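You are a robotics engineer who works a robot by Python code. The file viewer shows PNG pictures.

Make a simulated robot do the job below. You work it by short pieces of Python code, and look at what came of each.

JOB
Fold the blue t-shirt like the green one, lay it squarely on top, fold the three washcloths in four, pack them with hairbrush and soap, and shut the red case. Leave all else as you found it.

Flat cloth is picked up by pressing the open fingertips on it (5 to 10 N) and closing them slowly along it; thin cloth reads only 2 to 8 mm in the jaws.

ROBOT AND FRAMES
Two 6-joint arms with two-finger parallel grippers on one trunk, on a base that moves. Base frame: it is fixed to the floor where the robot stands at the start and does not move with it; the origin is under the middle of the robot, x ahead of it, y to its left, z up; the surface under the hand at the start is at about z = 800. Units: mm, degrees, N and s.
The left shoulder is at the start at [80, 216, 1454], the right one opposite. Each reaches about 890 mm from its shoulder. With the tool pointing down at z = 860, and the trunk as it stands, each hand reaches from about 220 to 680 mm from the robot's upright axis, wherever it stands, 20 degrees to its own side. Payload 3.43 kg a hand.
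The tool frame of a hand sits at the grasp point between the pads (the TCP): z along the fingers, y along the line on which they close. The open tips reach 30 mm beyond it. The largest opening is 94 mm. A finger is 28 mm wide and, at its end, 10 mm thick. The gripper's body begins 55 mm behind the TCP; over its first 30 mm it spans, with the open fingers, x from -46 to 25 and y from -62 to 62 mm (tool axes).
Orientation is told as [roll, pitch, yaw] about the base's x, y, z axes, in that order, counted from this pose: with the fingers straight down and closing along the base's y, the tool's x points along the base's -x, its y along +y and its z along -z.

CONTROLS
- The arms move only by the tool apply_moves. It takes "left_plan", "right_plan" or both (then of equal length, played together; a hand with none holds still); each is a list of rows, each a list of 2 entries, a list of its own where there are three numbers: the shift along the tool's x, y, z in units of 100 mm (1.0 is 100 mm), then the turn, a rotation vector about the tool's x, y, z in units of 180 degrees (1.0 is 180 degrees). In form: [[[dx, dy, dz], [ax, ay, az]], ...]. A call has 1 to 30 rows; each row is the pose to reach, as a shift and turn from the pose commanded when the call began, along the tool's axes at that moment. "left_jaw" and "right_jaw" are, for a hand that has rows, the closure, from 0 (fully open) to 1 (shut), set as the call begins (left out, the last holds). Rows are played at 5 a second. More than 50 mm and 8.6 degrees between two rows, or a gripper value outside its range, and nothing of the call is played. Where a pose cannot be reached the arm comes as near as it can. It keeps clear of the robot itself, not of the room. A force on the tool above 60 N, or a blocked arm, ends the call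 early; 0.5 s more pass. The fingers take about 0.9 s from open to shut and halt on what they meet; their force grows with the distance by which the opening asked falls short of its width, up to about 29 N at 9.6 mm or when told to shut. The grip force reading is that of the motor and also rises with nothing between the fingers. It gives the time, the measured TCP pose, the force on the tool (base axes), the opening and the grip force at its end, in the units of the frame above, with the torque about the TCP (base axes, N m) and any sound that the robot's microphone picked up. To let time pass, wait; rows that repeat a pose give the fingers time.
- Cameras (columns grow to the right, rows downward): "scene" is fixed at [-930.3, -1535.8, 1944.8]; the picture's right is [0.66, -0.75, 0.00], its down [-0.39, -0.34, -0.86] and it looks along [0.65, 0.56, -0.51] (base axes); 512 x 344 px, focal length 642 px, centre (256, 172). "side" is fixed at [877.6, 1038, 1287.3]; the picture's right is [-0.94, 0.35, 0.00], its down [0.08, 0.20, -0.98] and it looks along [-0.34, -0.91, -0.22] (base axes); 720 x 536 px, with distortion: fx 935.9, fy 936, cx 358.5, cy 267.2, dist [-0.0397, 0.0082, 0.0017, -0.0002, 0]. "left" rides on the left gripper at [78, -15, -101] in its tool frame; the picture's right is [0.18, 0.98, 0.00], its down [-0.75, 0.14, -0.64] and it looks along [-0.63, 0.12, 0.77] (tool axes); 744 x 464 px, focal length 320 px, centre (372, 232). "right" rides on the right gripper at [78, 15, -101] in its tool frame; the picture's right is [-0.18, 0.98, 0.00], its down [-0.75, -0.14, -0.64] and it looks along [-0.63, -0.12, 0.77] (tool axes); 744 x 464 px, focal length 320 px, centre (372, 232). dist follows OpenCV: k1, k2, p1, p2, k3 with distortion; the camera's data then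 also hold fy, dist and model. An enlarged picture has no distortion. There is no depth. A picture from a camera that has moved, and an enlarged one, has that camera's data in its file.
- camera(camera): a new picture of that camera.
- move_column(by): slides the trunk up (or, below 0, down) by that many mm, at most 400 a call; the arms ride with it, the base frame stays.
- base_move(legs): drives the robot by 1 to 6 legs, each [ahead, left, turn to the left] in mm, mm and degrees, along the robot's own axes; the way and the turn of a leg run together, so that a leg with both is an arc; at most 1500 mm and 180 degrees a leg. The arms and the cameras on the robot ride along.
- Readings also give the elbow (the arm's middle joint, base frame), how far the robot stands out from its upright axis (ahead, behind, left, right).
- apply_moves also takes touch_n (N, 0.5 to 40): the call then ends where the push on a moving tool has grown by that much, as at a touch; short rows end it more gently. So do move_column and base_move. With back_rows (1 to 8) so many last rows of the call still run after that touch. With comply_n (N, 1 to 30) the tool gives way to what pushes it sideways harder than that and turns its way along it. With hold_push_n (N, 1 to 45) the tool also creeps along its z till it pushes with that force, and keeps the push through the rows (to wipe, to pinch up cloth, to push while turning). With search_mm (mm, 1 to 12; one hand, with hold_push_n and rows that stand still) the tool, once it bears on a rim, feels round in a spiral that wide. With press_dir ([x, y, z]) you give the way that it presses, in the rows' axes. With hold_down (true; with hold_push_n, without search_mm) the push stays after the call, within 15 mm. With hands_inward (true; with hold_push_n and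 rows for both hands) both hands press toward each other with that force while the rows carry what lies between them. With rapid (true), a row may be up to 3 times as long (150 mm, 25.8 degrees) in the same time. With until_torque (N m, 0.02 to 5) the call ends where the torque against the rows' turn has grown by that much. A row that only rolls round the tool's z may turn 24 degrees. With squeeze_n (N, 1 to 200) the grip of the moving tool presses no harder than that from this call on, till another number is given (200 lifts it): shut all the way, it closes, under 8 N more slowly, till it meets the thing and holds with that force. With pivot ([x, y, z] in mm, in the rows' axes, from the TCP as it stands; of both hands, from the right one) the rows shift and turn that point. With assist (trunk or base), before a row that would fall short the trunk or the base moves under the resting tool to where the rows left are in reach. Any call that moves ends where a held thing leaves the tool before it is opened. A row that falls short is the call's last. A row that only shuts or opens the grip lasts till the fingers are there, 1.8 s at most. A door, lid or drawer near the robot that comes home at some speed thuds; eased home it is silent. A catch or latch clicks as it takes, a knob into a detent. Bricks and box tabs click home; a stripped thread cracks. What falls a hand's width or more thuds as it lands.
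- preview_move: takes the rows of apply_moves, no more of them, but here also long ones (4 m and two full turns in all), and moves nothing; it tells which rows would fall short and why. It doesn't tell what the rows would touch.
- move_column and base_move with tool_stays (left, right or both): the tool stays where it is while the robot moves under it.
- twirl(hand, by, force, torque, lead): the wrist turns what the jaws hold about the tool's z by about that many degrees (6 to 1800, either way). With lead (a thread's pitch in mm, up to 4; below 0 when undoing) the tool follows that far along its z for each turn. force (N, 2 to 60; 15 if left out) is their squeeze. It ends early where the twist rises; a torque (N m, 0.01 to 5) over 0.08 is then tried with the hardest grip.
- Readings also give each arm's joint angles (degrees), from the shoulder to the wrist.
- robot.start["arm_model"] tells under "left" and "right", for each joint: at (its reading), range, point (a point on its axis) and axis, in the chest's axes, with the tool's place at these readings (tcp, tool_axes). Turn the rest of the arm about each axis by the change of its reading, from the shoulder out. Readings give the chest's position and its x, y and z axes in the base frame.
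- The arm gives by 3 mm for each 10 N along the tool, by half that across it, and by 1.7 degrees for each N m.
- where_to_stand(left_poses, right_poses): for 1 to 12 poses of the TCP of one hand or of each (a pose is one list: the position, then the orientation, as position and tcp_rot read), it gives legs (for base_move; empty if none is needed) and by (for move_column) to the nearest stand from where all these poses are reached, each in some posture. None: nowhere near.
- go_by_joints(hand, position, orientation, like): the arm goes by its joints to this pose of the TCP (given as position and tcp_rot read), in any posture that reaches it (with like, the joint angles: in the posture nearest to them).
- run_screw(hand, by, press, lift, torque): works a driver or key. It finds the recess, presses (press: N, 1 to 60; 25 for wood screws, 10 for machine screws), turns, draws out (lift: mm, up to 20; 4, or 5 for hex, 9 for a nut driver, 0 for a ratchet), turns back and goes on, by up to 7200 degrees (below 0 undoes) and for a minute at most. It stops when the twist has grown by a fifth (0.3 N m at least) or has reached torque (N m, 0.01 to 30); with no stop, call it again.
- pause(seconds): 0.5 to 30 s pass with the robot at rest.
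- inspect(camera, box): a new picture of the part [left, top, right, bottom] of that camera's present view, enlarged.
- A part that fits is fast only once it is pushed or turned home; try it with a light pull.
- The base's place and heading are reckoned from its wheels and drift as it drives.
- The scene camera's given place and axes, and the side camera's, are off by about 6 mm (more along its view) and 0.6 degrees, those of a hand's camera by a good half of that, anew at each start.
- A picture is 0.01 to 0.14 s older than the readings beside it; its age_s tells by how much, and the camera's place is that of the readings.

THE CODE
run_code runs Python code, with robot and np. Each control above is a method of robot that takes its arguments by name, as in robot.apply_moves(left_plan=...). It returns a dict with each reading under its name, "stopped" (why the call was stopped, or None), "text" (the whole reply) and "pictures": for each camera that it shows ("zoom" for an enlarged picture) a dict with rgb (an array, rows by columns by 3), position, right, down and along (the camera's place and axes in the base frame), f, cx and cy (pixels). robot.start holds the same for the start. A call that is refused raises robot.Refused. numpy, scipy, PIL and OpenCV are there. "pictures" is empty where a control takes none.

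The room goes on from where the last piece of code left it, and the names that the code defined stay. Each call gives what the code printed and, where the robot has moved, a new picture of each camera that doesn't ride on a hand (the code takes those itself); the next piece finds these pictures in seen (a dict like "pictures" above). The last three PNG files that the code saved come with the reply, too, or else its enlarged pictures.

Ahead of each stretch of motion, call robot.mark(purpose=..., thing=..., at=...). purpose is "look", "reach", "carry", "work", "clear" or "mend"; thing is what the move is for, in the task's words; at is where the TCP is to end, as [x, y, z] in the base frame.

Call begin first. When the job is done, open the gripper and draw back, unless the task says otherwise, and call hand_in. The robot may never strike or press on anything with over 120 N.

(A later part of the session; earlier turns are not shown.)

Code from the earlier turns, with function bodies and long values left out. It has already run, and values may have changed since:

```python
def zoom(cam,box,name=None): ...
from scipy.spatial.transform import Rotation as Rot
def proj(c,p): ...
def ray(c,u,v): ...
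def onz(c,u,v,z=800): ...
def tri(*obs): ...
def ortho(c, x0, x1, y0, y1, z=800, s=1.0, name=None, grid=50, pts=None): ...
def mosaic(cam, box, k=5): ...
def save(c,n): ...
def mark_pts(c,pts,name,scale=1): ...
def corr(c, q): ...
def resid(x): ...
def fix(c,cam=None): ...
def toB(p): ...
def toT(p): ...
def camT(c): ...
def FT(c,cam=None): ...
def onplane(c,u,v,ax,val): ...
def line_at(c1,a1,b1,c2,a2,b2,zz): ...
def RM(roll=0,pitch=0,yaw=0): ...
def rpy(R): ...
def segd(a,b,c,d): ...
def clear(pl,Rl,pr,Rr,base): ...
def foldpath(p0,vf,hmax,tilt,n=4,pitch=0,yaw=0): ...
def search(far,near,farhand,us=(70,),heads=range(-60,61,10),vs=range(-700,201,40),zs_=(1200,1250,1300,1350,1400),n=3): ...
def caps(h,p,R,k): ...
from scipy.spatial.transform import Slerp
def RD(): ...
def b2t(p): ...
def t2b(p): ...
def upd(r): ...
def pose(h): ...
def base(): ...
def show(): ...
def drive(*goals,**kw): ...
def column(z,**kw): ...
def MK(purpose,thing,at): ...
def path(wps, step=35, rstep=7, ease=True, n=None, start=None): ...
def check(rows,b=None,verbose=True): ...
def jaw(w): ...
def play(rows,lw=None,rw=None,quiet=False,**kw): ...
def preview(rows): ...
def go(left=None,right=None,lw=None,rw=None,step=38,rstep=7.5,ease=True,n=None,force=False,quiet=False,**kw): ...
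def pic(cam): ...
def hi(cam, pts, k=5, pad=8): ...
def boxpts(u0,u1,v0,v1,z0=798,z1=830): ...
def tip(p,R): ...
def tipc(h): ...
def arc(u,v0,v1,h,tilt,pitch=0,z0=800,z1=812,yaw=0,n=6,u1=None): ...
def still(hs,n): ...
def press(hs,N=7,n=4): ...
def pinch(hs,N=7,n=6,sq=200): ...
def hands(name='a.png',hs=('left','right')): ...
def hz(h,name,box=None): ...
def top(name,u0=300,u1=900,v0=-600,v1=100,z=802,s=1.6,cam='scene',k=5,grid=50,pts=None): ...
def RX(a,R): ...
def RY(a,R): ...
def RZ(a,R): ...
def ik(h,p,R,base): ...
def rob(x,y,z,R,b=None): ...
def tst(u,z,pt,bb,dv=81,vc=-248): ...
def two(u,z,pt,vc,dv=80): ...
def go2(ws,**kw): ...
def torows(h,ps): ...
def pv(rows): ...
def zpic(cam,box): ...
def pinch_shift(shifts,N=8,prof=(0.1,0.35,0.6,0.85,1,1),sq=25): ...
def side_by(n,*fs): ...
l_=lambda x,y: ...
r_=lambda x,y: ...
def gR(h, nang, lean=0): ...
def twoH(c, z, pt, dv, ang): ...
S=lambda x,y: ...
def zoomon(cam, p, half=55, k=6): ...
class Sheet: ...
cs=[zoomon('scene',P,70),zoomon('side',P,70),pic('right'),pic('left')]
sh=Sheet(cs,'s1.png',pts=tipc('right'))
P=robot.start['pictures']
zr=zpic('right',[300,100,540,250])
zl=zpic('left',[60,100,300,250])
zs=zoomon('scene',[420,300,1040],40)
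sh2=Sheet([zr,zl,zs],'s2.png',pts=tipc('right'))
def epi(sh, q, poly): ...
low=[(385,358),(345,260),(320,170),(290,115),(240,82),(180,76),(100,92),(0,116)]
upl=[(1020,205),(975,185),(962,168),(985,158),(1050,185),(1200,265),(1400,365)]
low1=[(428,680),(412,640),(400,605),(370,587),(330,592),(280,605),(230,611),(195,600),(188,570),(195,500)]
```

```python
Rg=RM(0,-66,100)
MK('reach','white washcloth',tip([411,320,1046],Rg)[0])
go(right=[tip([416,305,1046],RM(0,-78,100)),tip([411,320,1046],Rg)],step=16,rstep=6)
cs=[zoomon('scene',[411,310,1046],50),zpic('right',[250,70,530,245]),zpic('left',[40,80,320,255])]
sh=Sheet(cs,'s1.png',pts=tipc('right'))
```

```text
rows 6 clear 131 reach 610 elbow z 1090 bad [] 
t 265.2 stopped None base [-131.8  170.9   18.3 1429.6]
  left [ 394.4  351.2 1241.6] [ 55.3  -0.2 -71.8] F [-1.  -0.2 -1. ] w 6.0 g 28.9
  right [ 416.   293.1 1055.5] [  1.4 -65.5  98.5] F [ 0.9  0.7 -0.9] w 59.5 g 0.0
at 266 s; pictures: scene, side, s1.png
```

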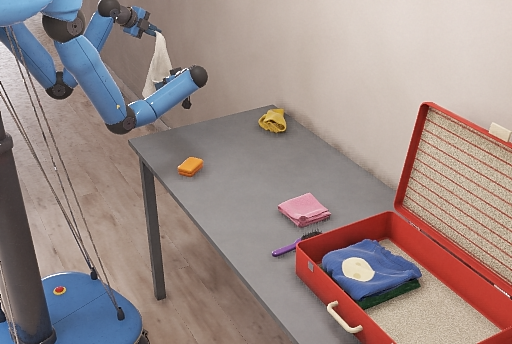

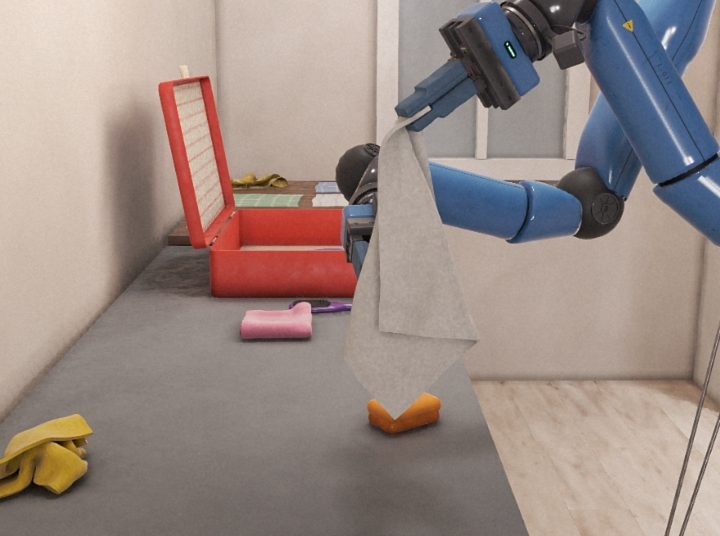

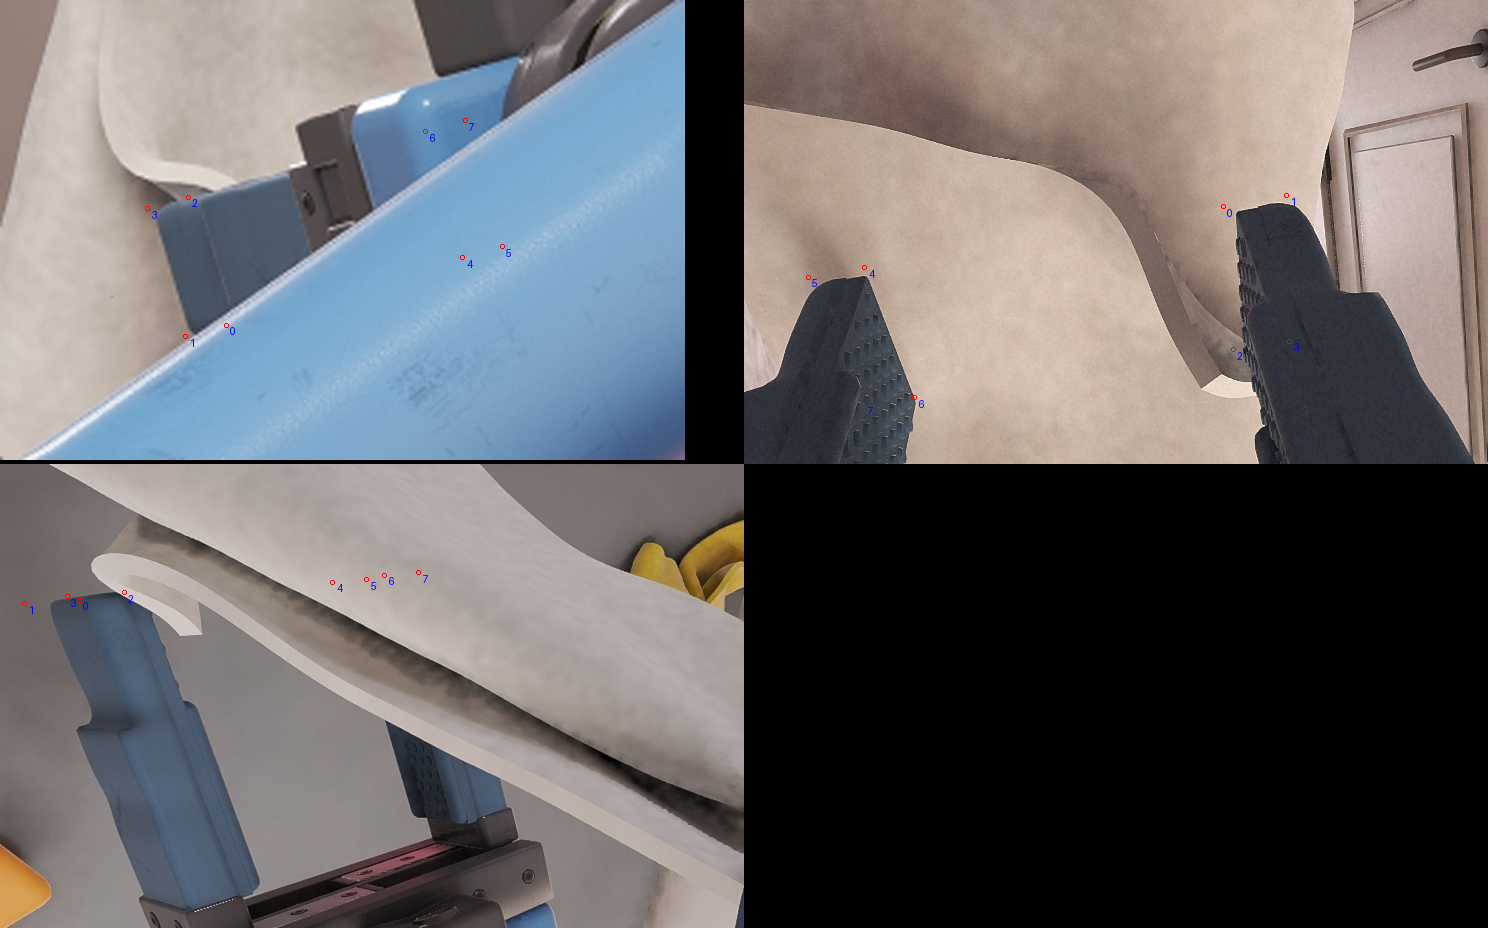

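```python
p,R=pose('right')
for a,b in [((1203,388),(202,633)),((1222,375),(180,635))]:
    q,e=sh.tri(a,b);print(q,e,(R.T@(q-p)).round(1))
up=[(190,633),(160,605),(110,580),(95,565),(110,555),(160,565),(250,620),(400,715)]
for q in [(230,187),(180,168),(130,165),(105,130),(102,60)]:
    r=sh.curve(q,up);print(q,r,(R.T@(r[0]-p)).round(1))
print(np.round(tipc('right'),1))
```

```text
[ 391.2  314.2 1061.3] [2.4, 2.4] [-15.4  20.9  20.4]
[ 388.   312.5 1059.1] [2.3, 2.3] [-12.9  24.4  20.3]
(230, 187) (array([ 389.2,  316.6, 1058.3]), [0.1, 0.1]) [-13.8  22.5  24.1]
(180, 168) (array([ 380.8,  322.9, 1062.1]), [0.1, 0.1]) [-20.4  29.7  29.5]
(130, 165) (array([ 372.5,  328.8, 1062.8]), [0.8, 0.8]) [-23.9  36.9  35.9]
(105, 130) (array([ 369. ,  331.5, 1070.8]), [1.2, 1.2]) [-32.5  40.   35.5]
(102, 60) (array([ 368.9,  332.1, 1085.7]), [0.0, 0.0]) [-46.4  40.1  29.9]
[[ 382.8  309.2 1030.6]
 [ 372.9  307.5 1030.7]
 [ 381.1  320.7 1056.1]
 [ 371.2  319.  1056.2]
 [ 441.4  319.3 1030. ]
 [ 451.3  321.  1029.9]
 [ 439.7  330.8 1055.5]
 [ 449.6  332.5 1055.4]]
at 266 s; pictures: none, as the robot has not moved
```

```python
pl,Rl=pose('left');tl=pl+30*Rl[:,2];print(tl)
MK('mend','white washcloth',tip([392,280,1066],Rg)[0])
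go(left=[tip(tl,RZ(-8,Rl)),tip(tl,RZ(-28,Rl))],right=[tip([412,284,1062],Rg),tip([392,278,1067],Rg)],step=20,rstep=6,rw=32)
cs=[zoomon('scene',[390,300,1046],60),zpic('right',[220,40,540,240]),pic('left')]
sh=Sheet(cs,'s1.png',pts=tipc('right'))
```

```text
[ 417.89798212  358.89190194 1224.52171834]
rows 7 clear 136 reach 532 elbow z 1084 bad [] 
t 268.0 stopped None base [-131.8  170.9   18.3 1429.6]
  left [ 393.9  362.7 1241.8] [ 55.   -0.1 -99.8] F [-1.4 -0.9 -2. ] w 5.8 g 28.8
  right [ 396.5  250.3 1079. ] [  0.2 -66.2  99.7] F [2.6 1.  0. ] w 33.0 g 0.0
at 269 s; pictures: scene, side, s1.png
```

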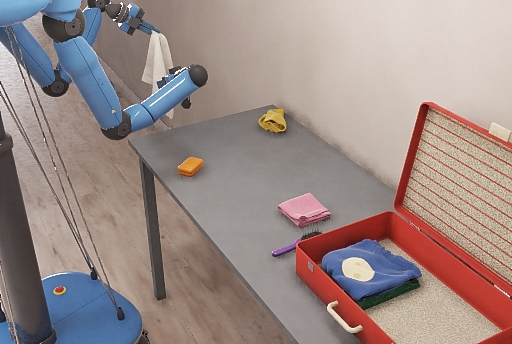

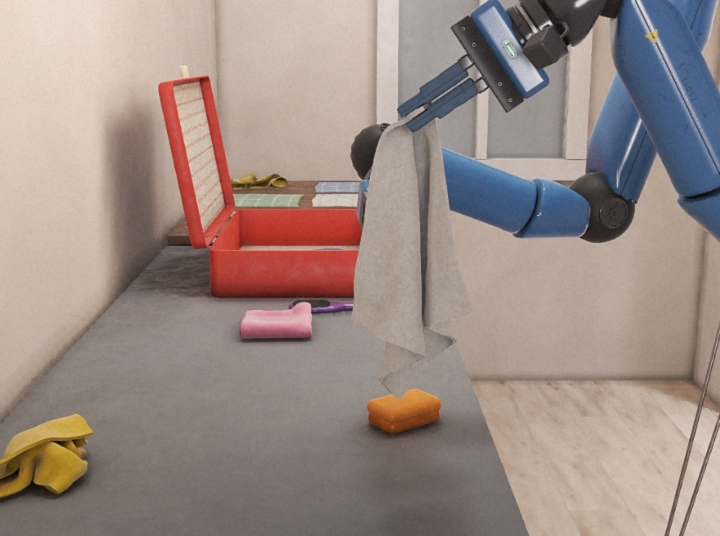

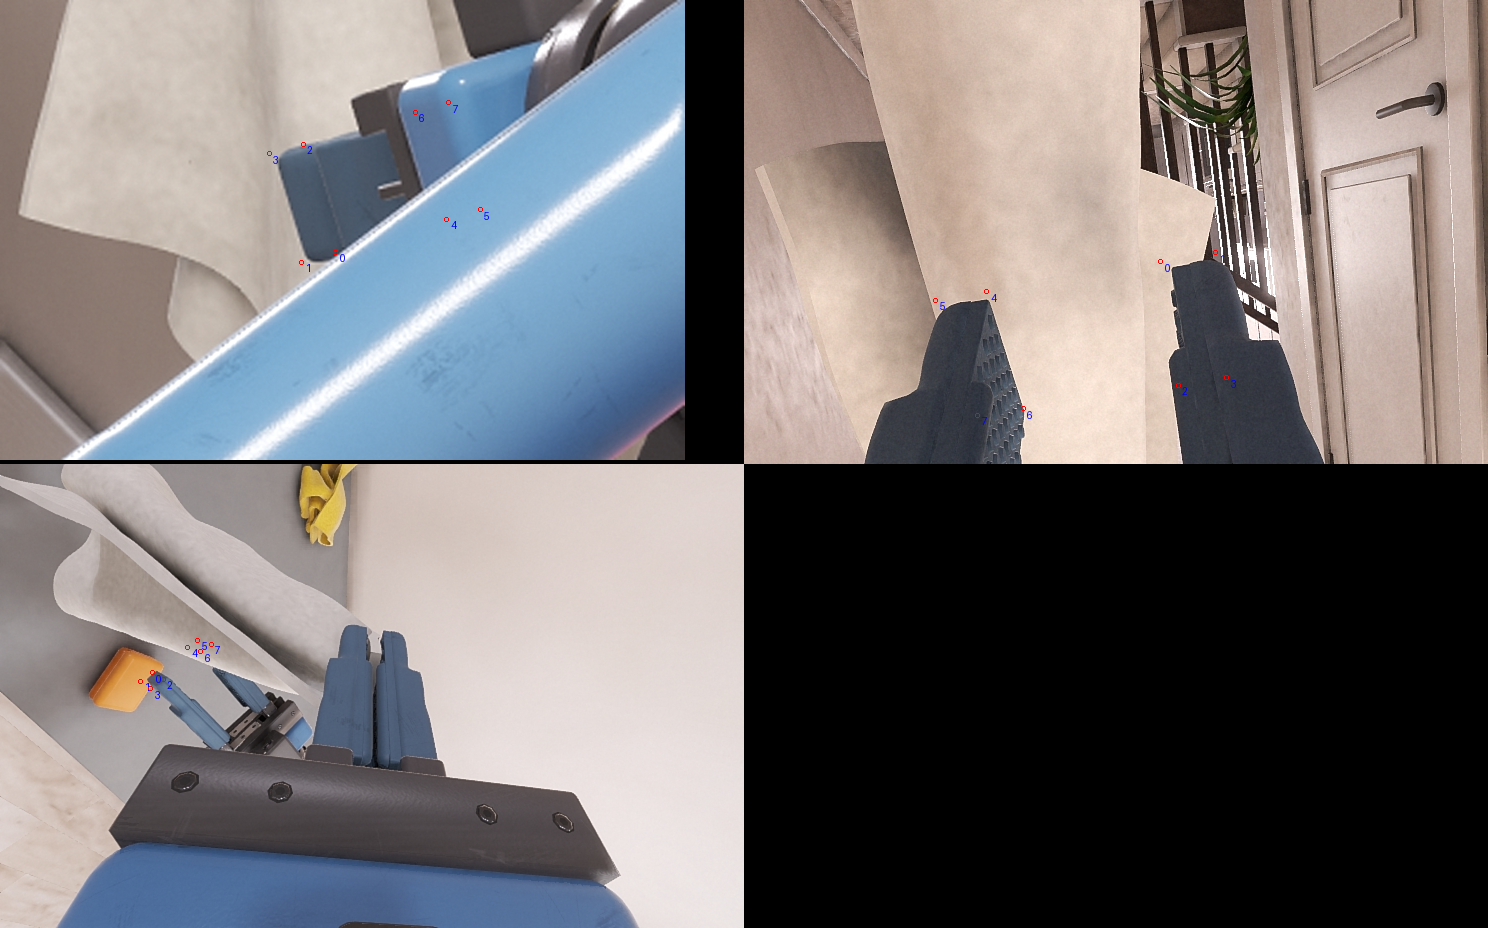

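```python
cs=[zoomon('scene',[390,350,1060],170),zoomon('side',[390,350,1060],170),pic('right'),pic('left')]
sh=Sheet(cs,'s1.png',pts=tipc('right'))
```

```text
at 273 s; pictures: s1.png
```

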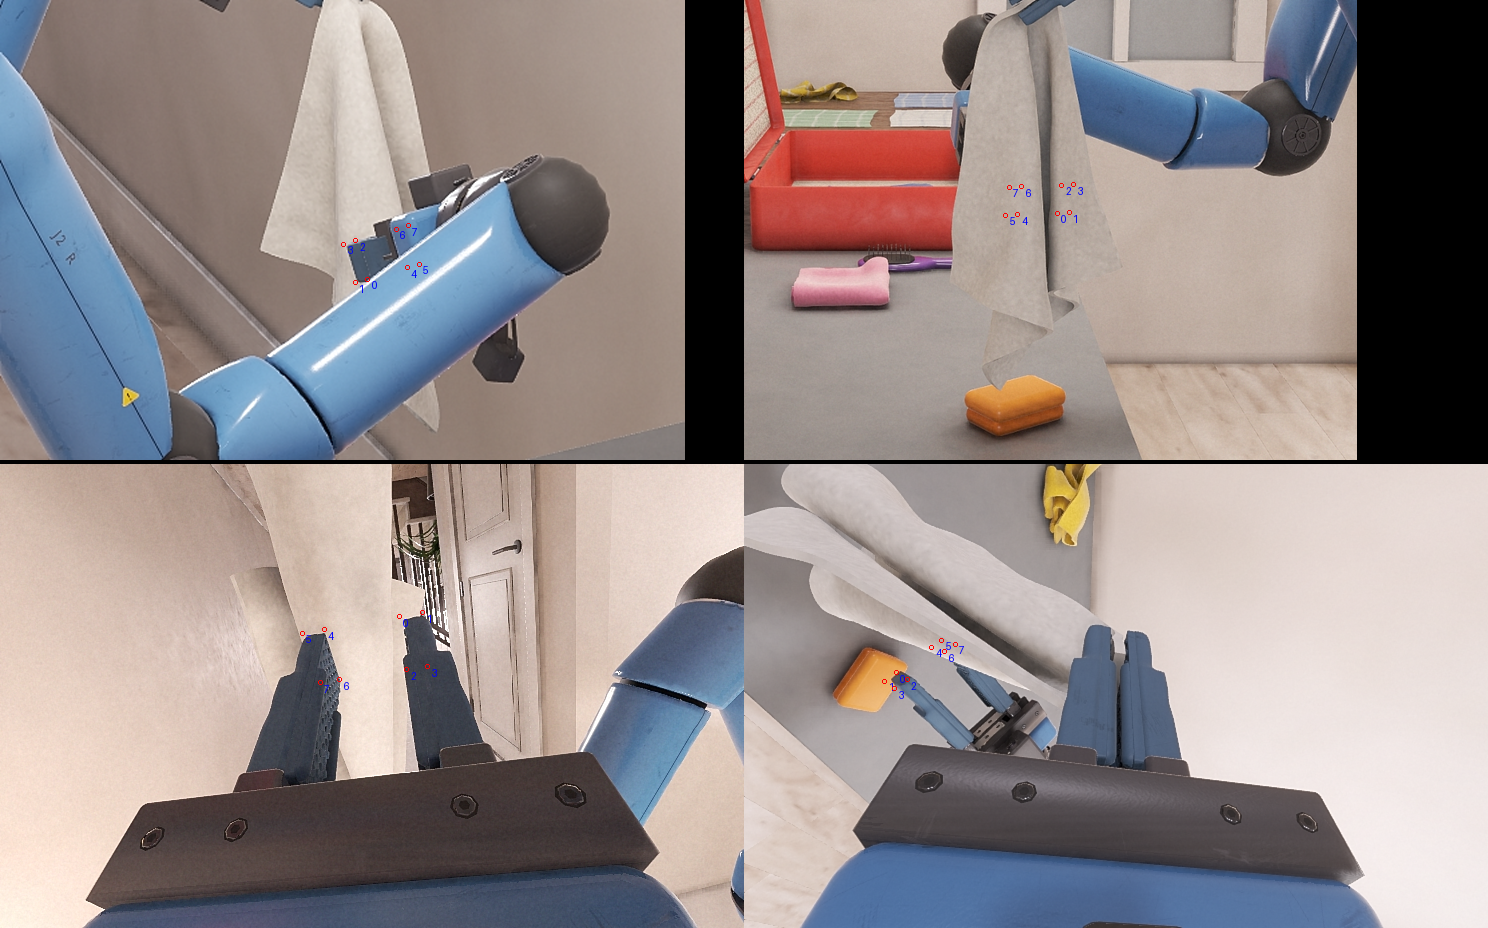

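```python
print(sh.tri((261,250),(424,589)),sh.tri((261,250),(1113,270)))
print(sh.tri((232,578),(952,280)))
print(sh.tri((437,430),(1000,388)))
zs=zoomon('side',[390,370,1080],130);zc=zoomon('scene',[380,370,1080],130)
zl=zpic('left',[0,0,400,250]);zr=zpic('right',[180,0,500,200])
sh2=Sheet([zc,zs,zr,zl],'s2.png',gamma=1.6)
```

```text
(array([ 336.3,  378.9, 1043.9]), [1.6, 1.6]) (array([ 344.8,  392.6, 1040.1]), [3.1, 3.1])
(array([ 461.5,  342.4, 1018.4]), [1.3, 1.3])
(array([425.1, 292.1, 914.4]), [3.0, 3.0])
at 274 s; pictures: s2.png
```

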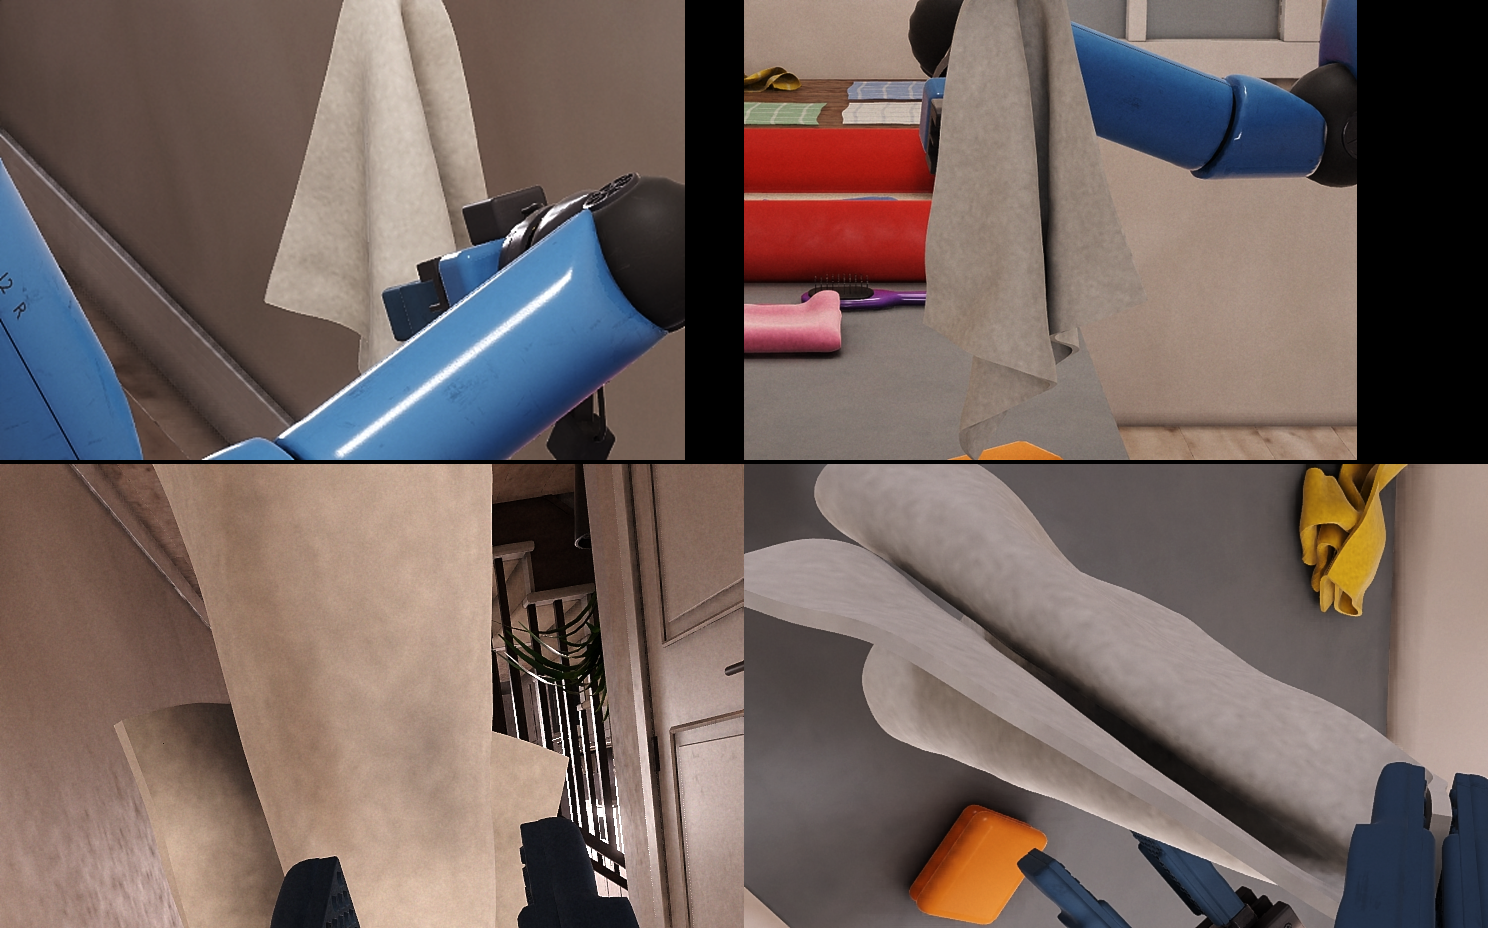

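```python
pl,Rl=pose('left');tl=pl+30*Rl[:,2]
A0=np.array([338,382,1043.]);t1=np.array([465,368,tl[2]])
best=None
for da in (40,50,60):
    A1=t1+Rot.from_euler('z',da,degrees=True).apply(A0-tl)
    yw=-15+da;Rg=RM(0,-71,yw)
    pre=A1-32*Rg[:,2]-14*Rg[:,0];fin=A1+28*Rg[:,2]-14*Rg[:,0]
    rows=path({'left':[tip((tl+t1)/2,RZ(da/2,Rl)),tip(t1,RZ(da,Rl)),tip(t1,RZ(da,Rl))],'right':[tip([368,272,1068],RM(0,-68,(100+yw)/2)),tip(pre,Rg),tip(fin,Rg)]},25,5)
    print(da,A1.round(),pre.round(),end=' ');check(rows);print(pv({h:r[:30] for h,r in rows.items()}))
```

```text
40 [ 389.  334. 1043.] [ 365.  324. 1067.] rows 19 clear 16 reach 492 elbow z 1065 bad [] 
every row is in reach
True
50 [ 396.  322. 1043.] [ 374.  307. 1067.] rows 17 clear 48 reach 491 elbow z 1065 bad [] 
every row is in reach
True
60 [ 405.  310. 1043.] [ 386.  292. 1067.] rows 16 clear 77 reach 504 elbow z 1065 bad [] 
every row is in reach
True
at 274 s; pictures: scene, side
```

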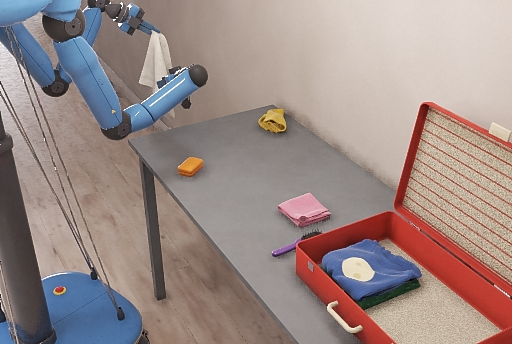

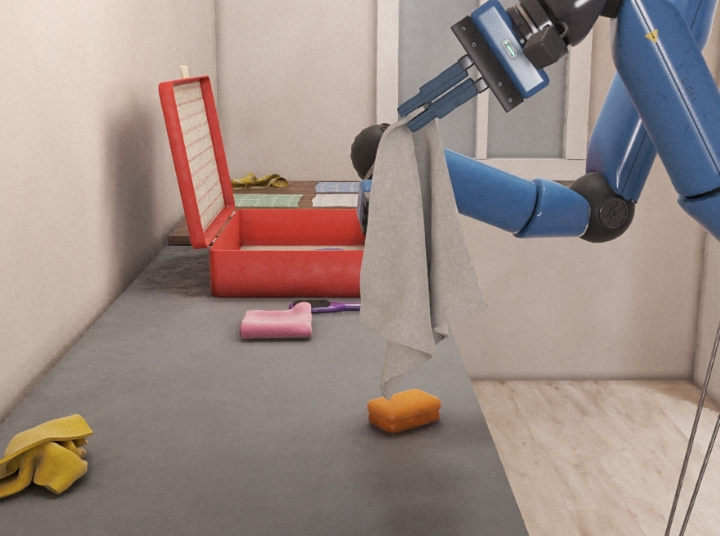

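```python
da=55
A1=t1+Rot.from_euler('z',da,degrees=True).apply(A0-tl)
yw=-15+da;Rg=RM(0,-71,yw);pre=A1-38*Rg[:,2]-12*Rg[:,0]
MK('reach','white washcloth',tip(pre,Rg)[0])
go(left=[tip((tl+t1)/2,RZ(da/2,Rl)),tip(t1,RZ(da,Rl))],right=[tip([372,270,1068],RM(0,-68,(100+yw)/2)),tip(pre,Rg)],step=25,rstep=5,rw=44)
import time;time.sleep(2)
cs=[zoomon('scene',A1+[10,10,20],120),zoomon('side',A1+[10,10,20],120),pic('right'),pic('left')]
sh=Sheet(cs,'s1.png',pts=tipc('right'))
```

```text
rows 14 clear 70 reach 492 elbow z 1065 bad [] 
t 277.4 stopped None base [-131.8  170.9   18.3 1429.6]
  left [ 447.5  350.8 1242.3] [ 54.9  -0.2 -45.1] F [-0.7 -0.9 -2.1] w 5.8 g 28.7
  right [ 353.5  277.6 1076.6] [ -0.1 -71.2  40.2] F [ 0.  -0.7 -0.9] w 43.9 g 0.1
at 281 s; pictures: scene, side, s1.png
```

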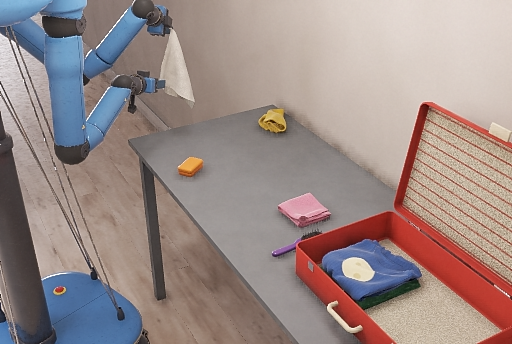

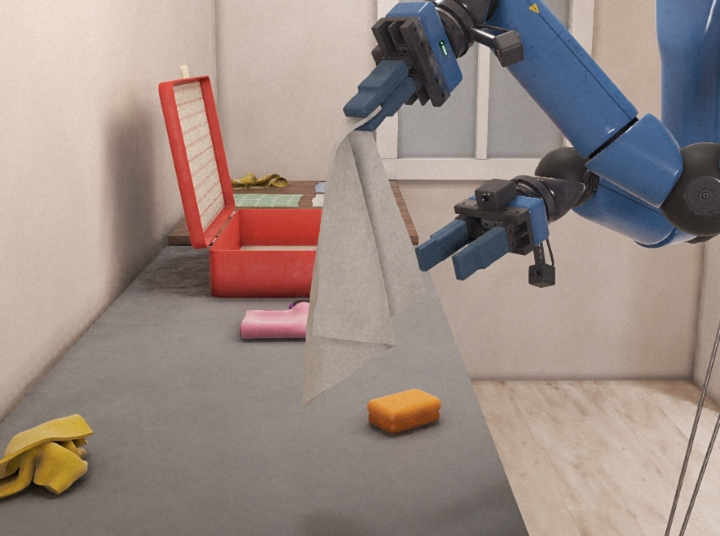

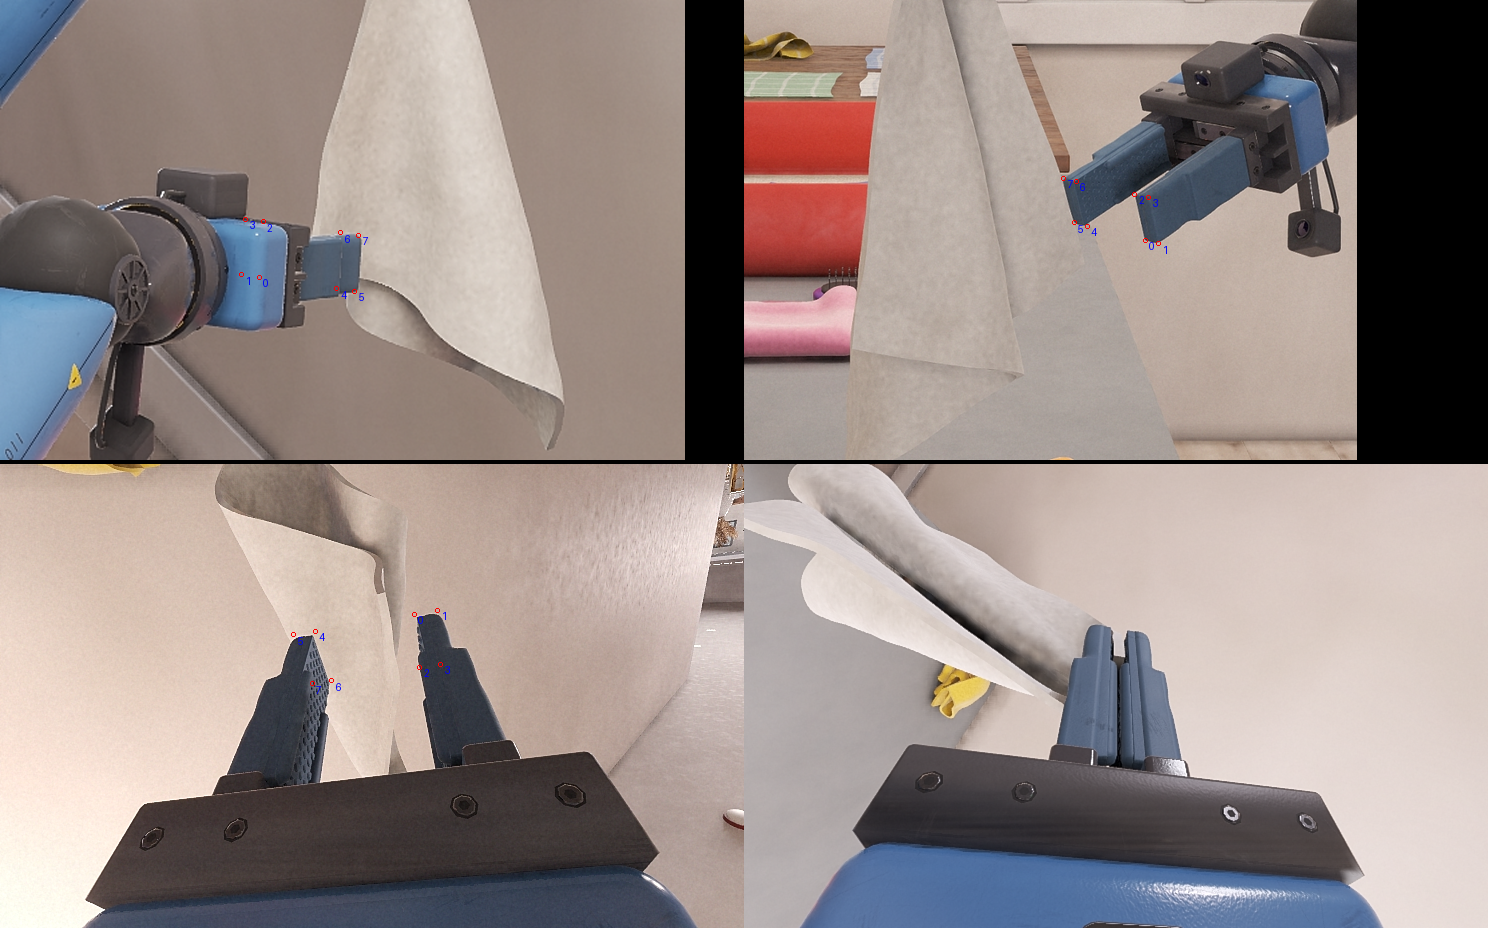

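```python
time.sleep(2)
cs=[zoomon('scene',[415,325,1045],50),zoomon('side',[415,325,1045],50),zpic('right',[260,40,500,190]),zpic('left',[0,20,330,240])]
sh=Sheet(cs,'s1.png',pts=tipc('right'),gamma=1.5)
```

```text
at 281 s; pictures: s1.png
```

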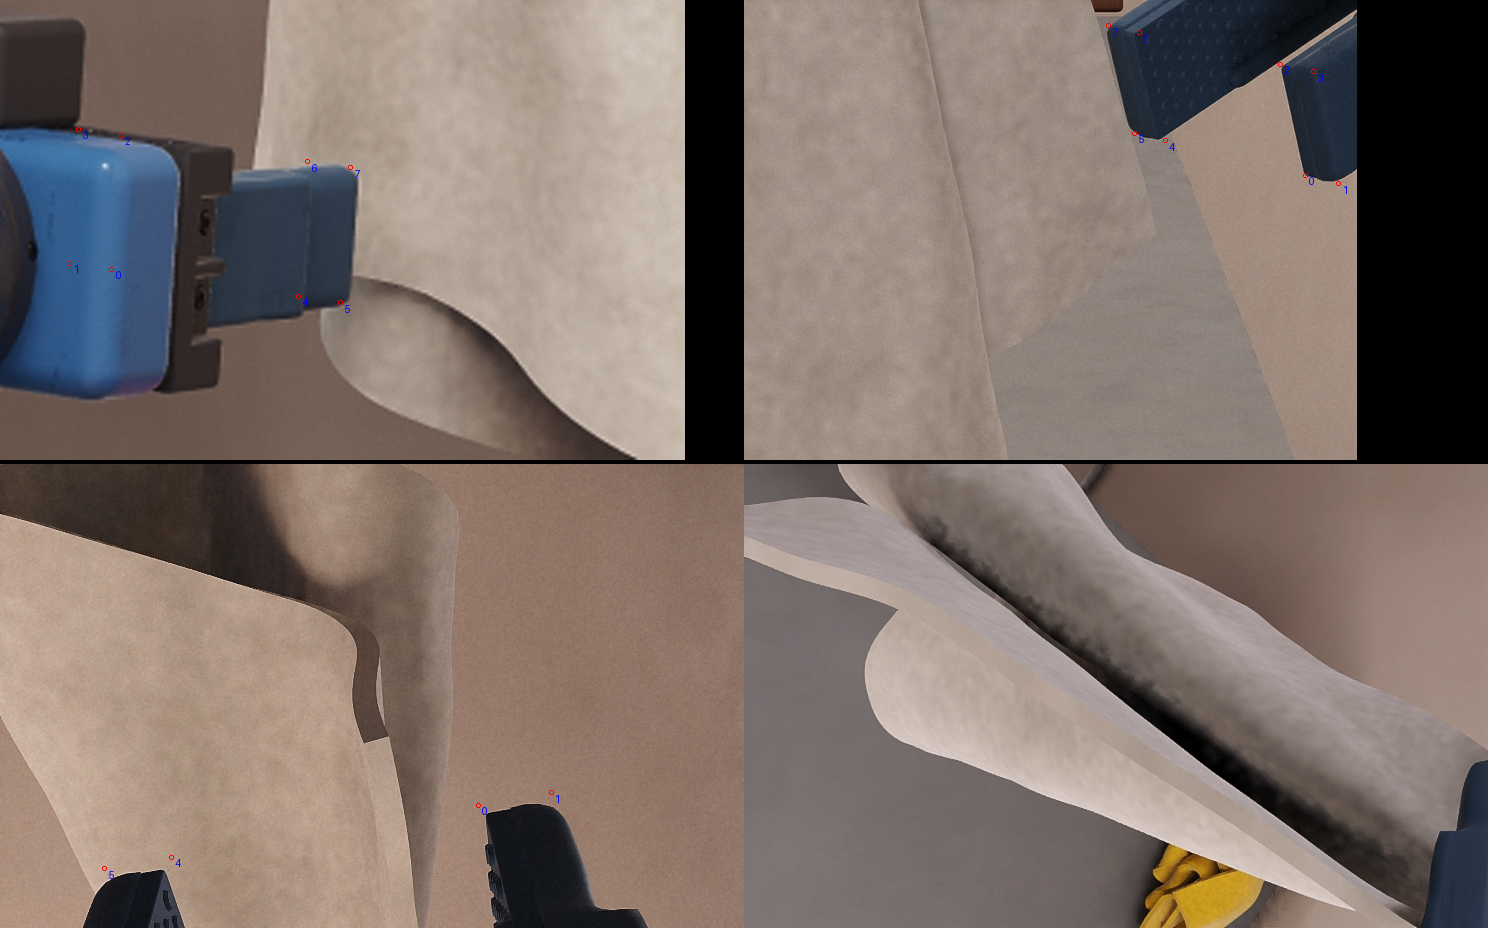

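```python
p,R=pose('right')
C,e=sh.tri((377,740),(1157,235));print(C,e,(R.T@(C-p)).round(1))
low=[(377,740),(365,700),(367,660),(355,622),(300,600),(150,556),(0,514)]
for q in [(1120,260),(1080,295),(1040,325),(995,353)]:
    r=sh.curve(q,low);print(q,r,(R.T@(r[0]-p)).round(1))
up=[(377,740),(390,820),(402,925)]
for q in [(1145,180),(1130,130),(1110,65),(1095,15)]:
    r=sh.curve(q,up);print(q,r,(R.T@(r[0]-p)).round(1))
```

```text
[ 391.4  320.9 1043.8] [1.0, 1.0] [12.7  8.7 64.4]
(1120, 260) (array([ 399.7,  325.7, 1038.4]), [0.0, 0.0]) [14.8  7.  75.1]
(1080, 295) (array([ 409. ,  334.5, 1032.8]), [0.0, 0.0]) [16.   7.8 89. ]
(1040, 325) (array([ 418. ,  341.1, 1028. ]), [0.1, 0.1]) [ 16.9   7.  101.1]
(995, 353) (array([ 427.8,  343.7, 1022.4]), [0.0, 0.0]) [ 19.3   2.7 111.6]
(1145, 180) (array([ 394.3,  322.8, 1055.7]), [0.0, 0.0]) [ 0.3  8.3 63.9]
(1130, 130) (array([ 398.1,  325.3, 1067.3]), [0.2, 0.2]) [-12.1   7.7  64.4]
(1110, 65) (array([ 403.1,  328.5, 1081.4]), [1.3, 1.3]) [-27.3   6.9  65.4]
(1095, 15) (array([ 407.5,  331.6, 1087.9]), [6.4, 6.4]) [-35.2   6.5  68.4]
at 281 s; pictures: none, as the robot has not moved
```

```python
pg=p+R@[-2.5,7.5,63]
MK('reach','white washcloth',pg)
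rows=path({'right':[(p+R@[-1.5,5.5,28],R),(pg,R)]},20,6);check(rows);play(rows,quiet=True)
play(still(['right'],5),rw=0,squeeze_n=200)
cs=[zoomon('scene',[415,325,1045],70),zoomon('side',[415,325,1045],70),pic('right'),pic('left')]
sh=Sheet(cs,'s1.png',gamma=1.2)
```

```text
rows 5 clear 60 reach 437 elbow z 1065 bad [] 
t 283.6 stopped None base [-131.8  170.9   18.3 1429.6]
  left [ 447.4  350.9 1242.3] [ 55.   -0.2 -45.2] F [-0.7 -0.8 -2.2] w 5.8 g 29.1
  right [ 394.8  322.8 1058.7] [ -0.1 -71.1  40.3] F [ 1.  -0.5 -1.3] w 6.8 g 29.2
at 284 s; pictures: scene, side, s1.png
```

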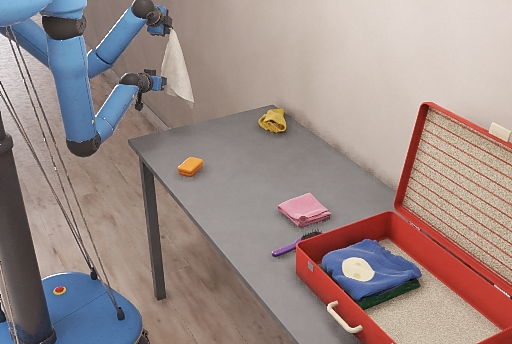

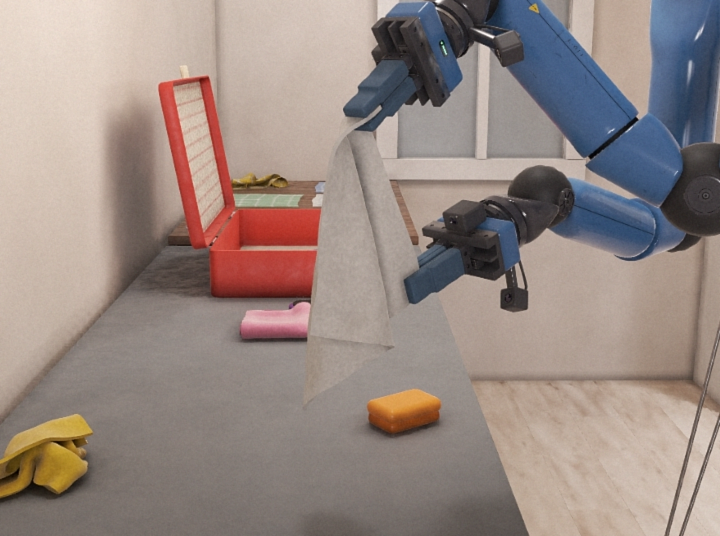

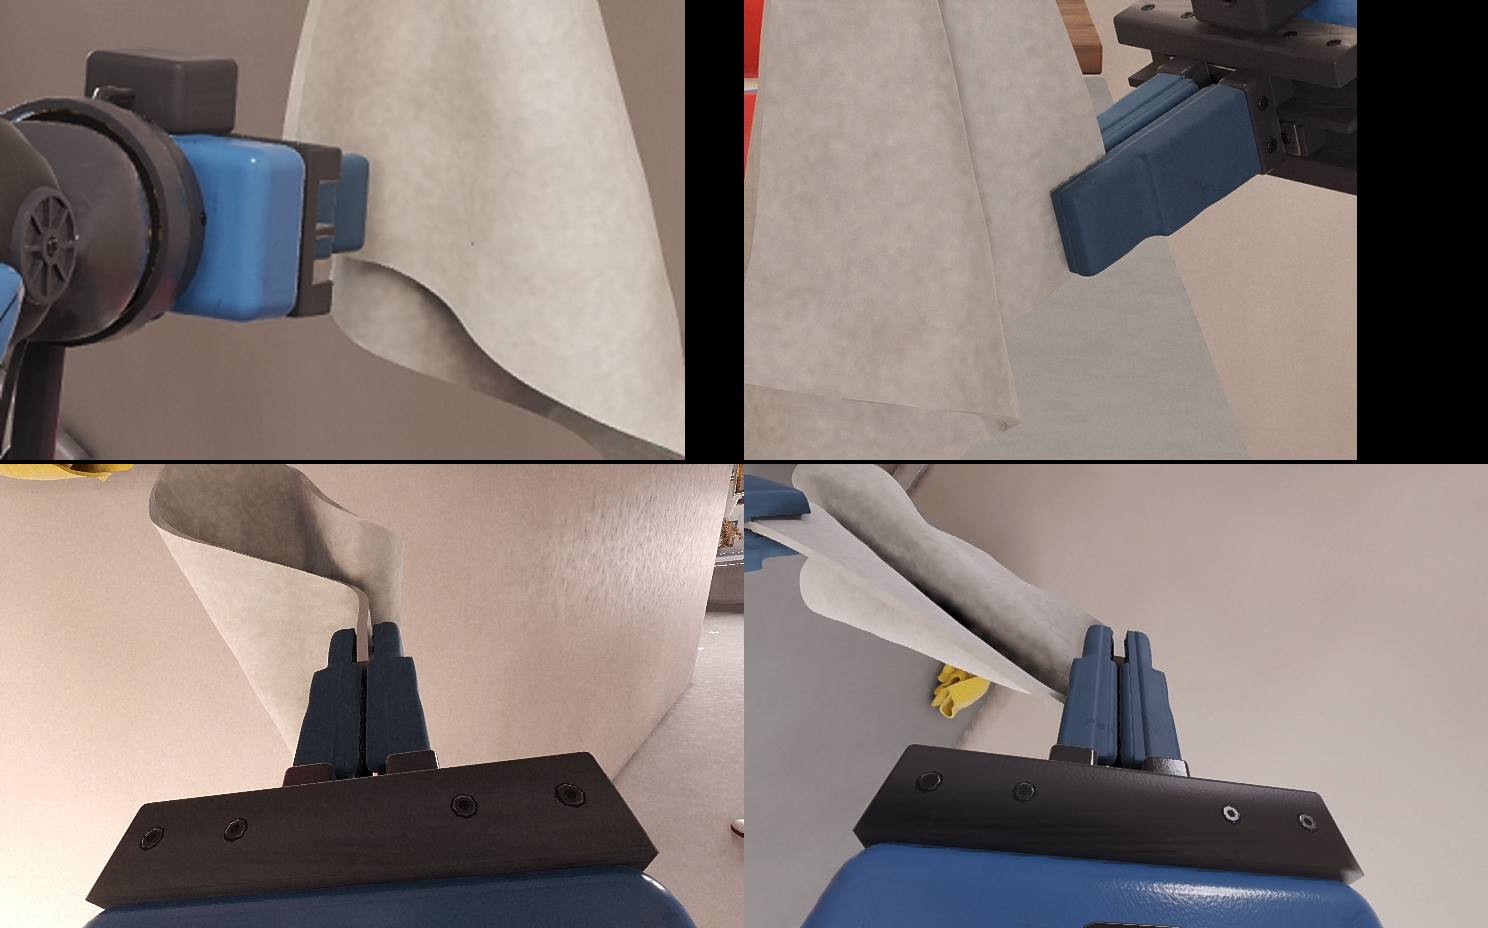

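```python
b=base();ang=b[2];cen=np.array(b[:2])+655*np.array([np.cos(np.radians(ang)),np.sin(np.radians(ang))])
L,Rr=twoH(cen,1085,-30,100,ang)
pl,Rl=pose('left');pr,Rr0=pose('right')
def mid(a,b,f=.5,d=(0,0,0)): return (a[0]+(b[0]-a[0])*f+np.array(d,float),Slerp([0,1],Rot.from_matrix([a[1],b[1]]))(f).as_matrix())
rows=path({'left':[mid((pl,Rl),L,.5,(-5,12,18)),L],'right':[mid((pr,Rr0),Rr,.5,(5,-12,-5)),Rr]},35,7)
print(check(rows),[round(np.linalg.norm(a[0]-b[0])) for a,b in zip(rows['left'],rows['right'])],pv(rows))
```

```text
rows 14 clear 66 reach 493 elbow z 1065 bad [] 
every row is in reach
(np.float64(65.61431150977964), []) [190, 184, 180, 178, 176, 176, 176, 177, 179, 182, 186, 191, 197, 200] True
at 284 s; pictures: scene, side
```

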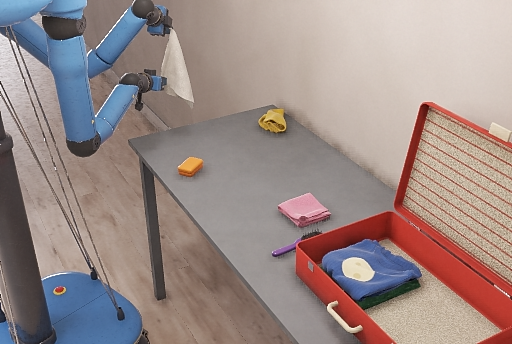

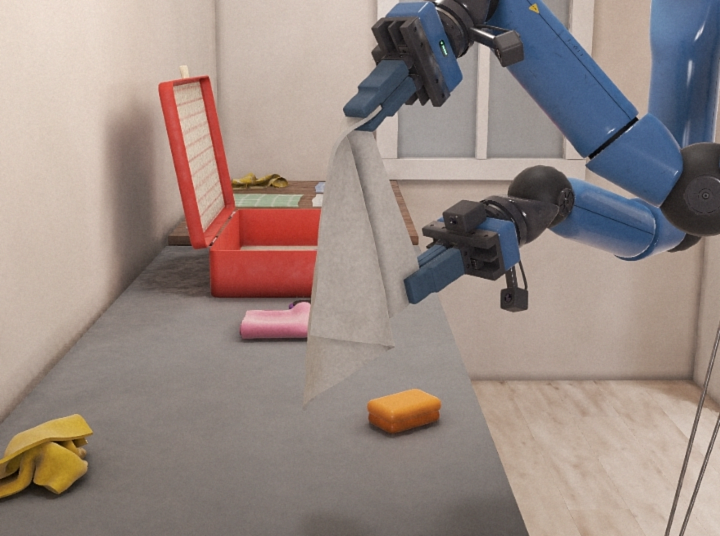

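```python
MK('work','white washcloth',Rr[0])
play(rows)
cs=[zoomon('scene',[*cen,980],170),zoomon('side',[*cen,980],170),pic('right'),pic('left')]
sh=Sheet(cs,'s1.png',gamma=1.2)
```

```text
t 287.0 stopped None base [-131.8  170.9   18.3 1429.6]
  left [ 442.7  466.1 1109.9] [ 30.1  -0.1 -71.3] F [-0.4 -0.5 -0.2] w 5.8 g 28.7
  right [ 507.1  276.4 1110.7] [-30.2  -0.2 108.1] F [-1.9 -0.1 -1.6] w 6.3 g 29.2
at 288 s; pictures: scene, side, s1.png
```

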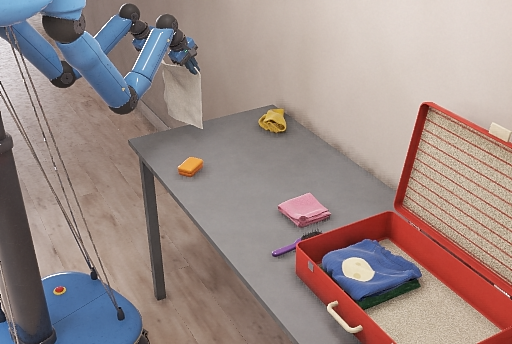

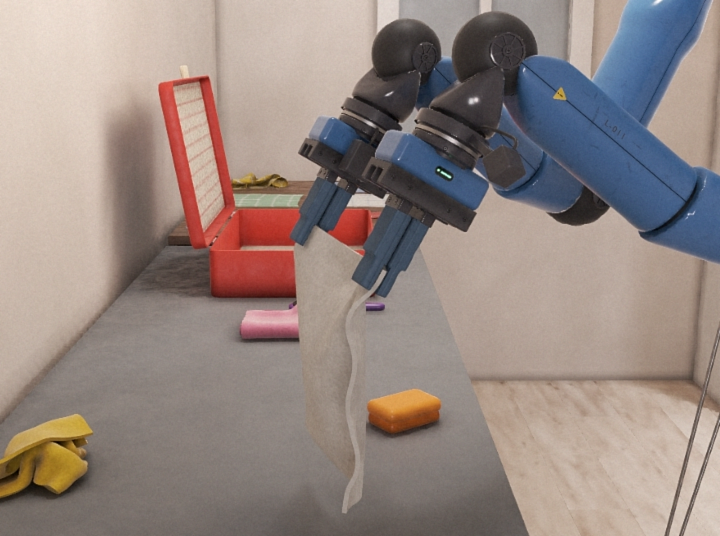

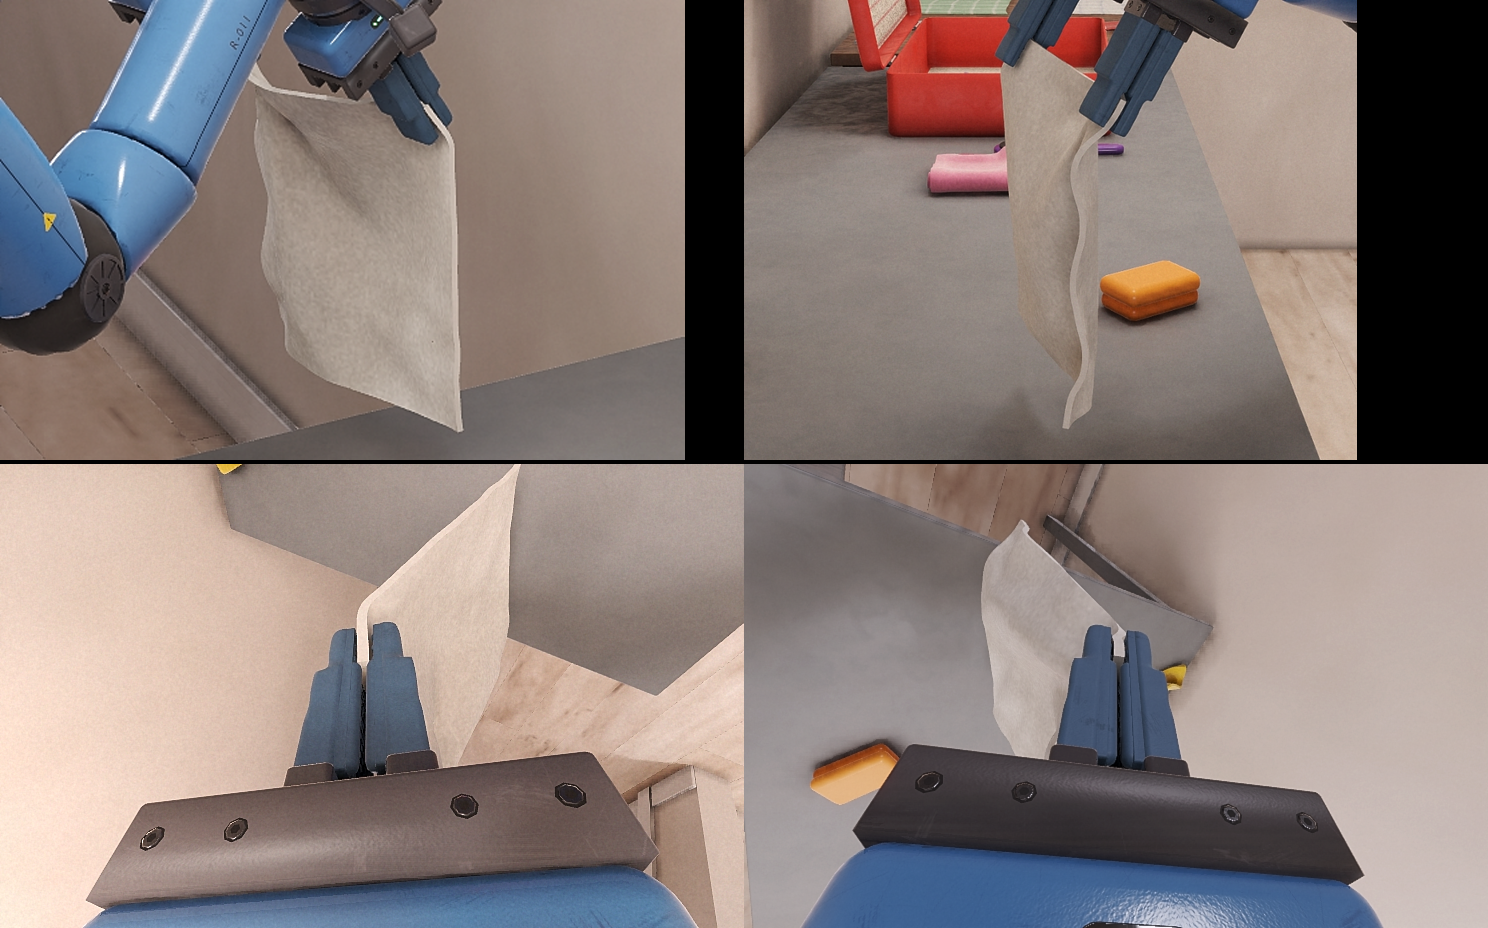

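```python
MK('carry','white washcloth',[665,-228,1110])
drive((25,-128,0))
cs=[zoomon('scene',[680,-130,950],230),zoomon('side',[680,-130,950],230),pic('right'),pic('left')]
sh=Sheet(cs,'s1.png',pts=tipc('right')[:2]+tipc('left')[:2],gamma=1.2)
```

```text
t 291.2 stopped None base [  27.3 -125.9    0.2 1429.6]
  left [ 664.6  -25.7 1109.6] [ 29.9  -0.1 -89.5] F [-1.5 -0.1 -1.2] w 5.7 g 28.7
  right [ 665.7 -225.8 1110.4] [-30.   -0.2  90.4] F [-1.  -0.9 -0.7] w 6.1 g 28.9
at 293 s; pictures: scene, side, s1.png
```

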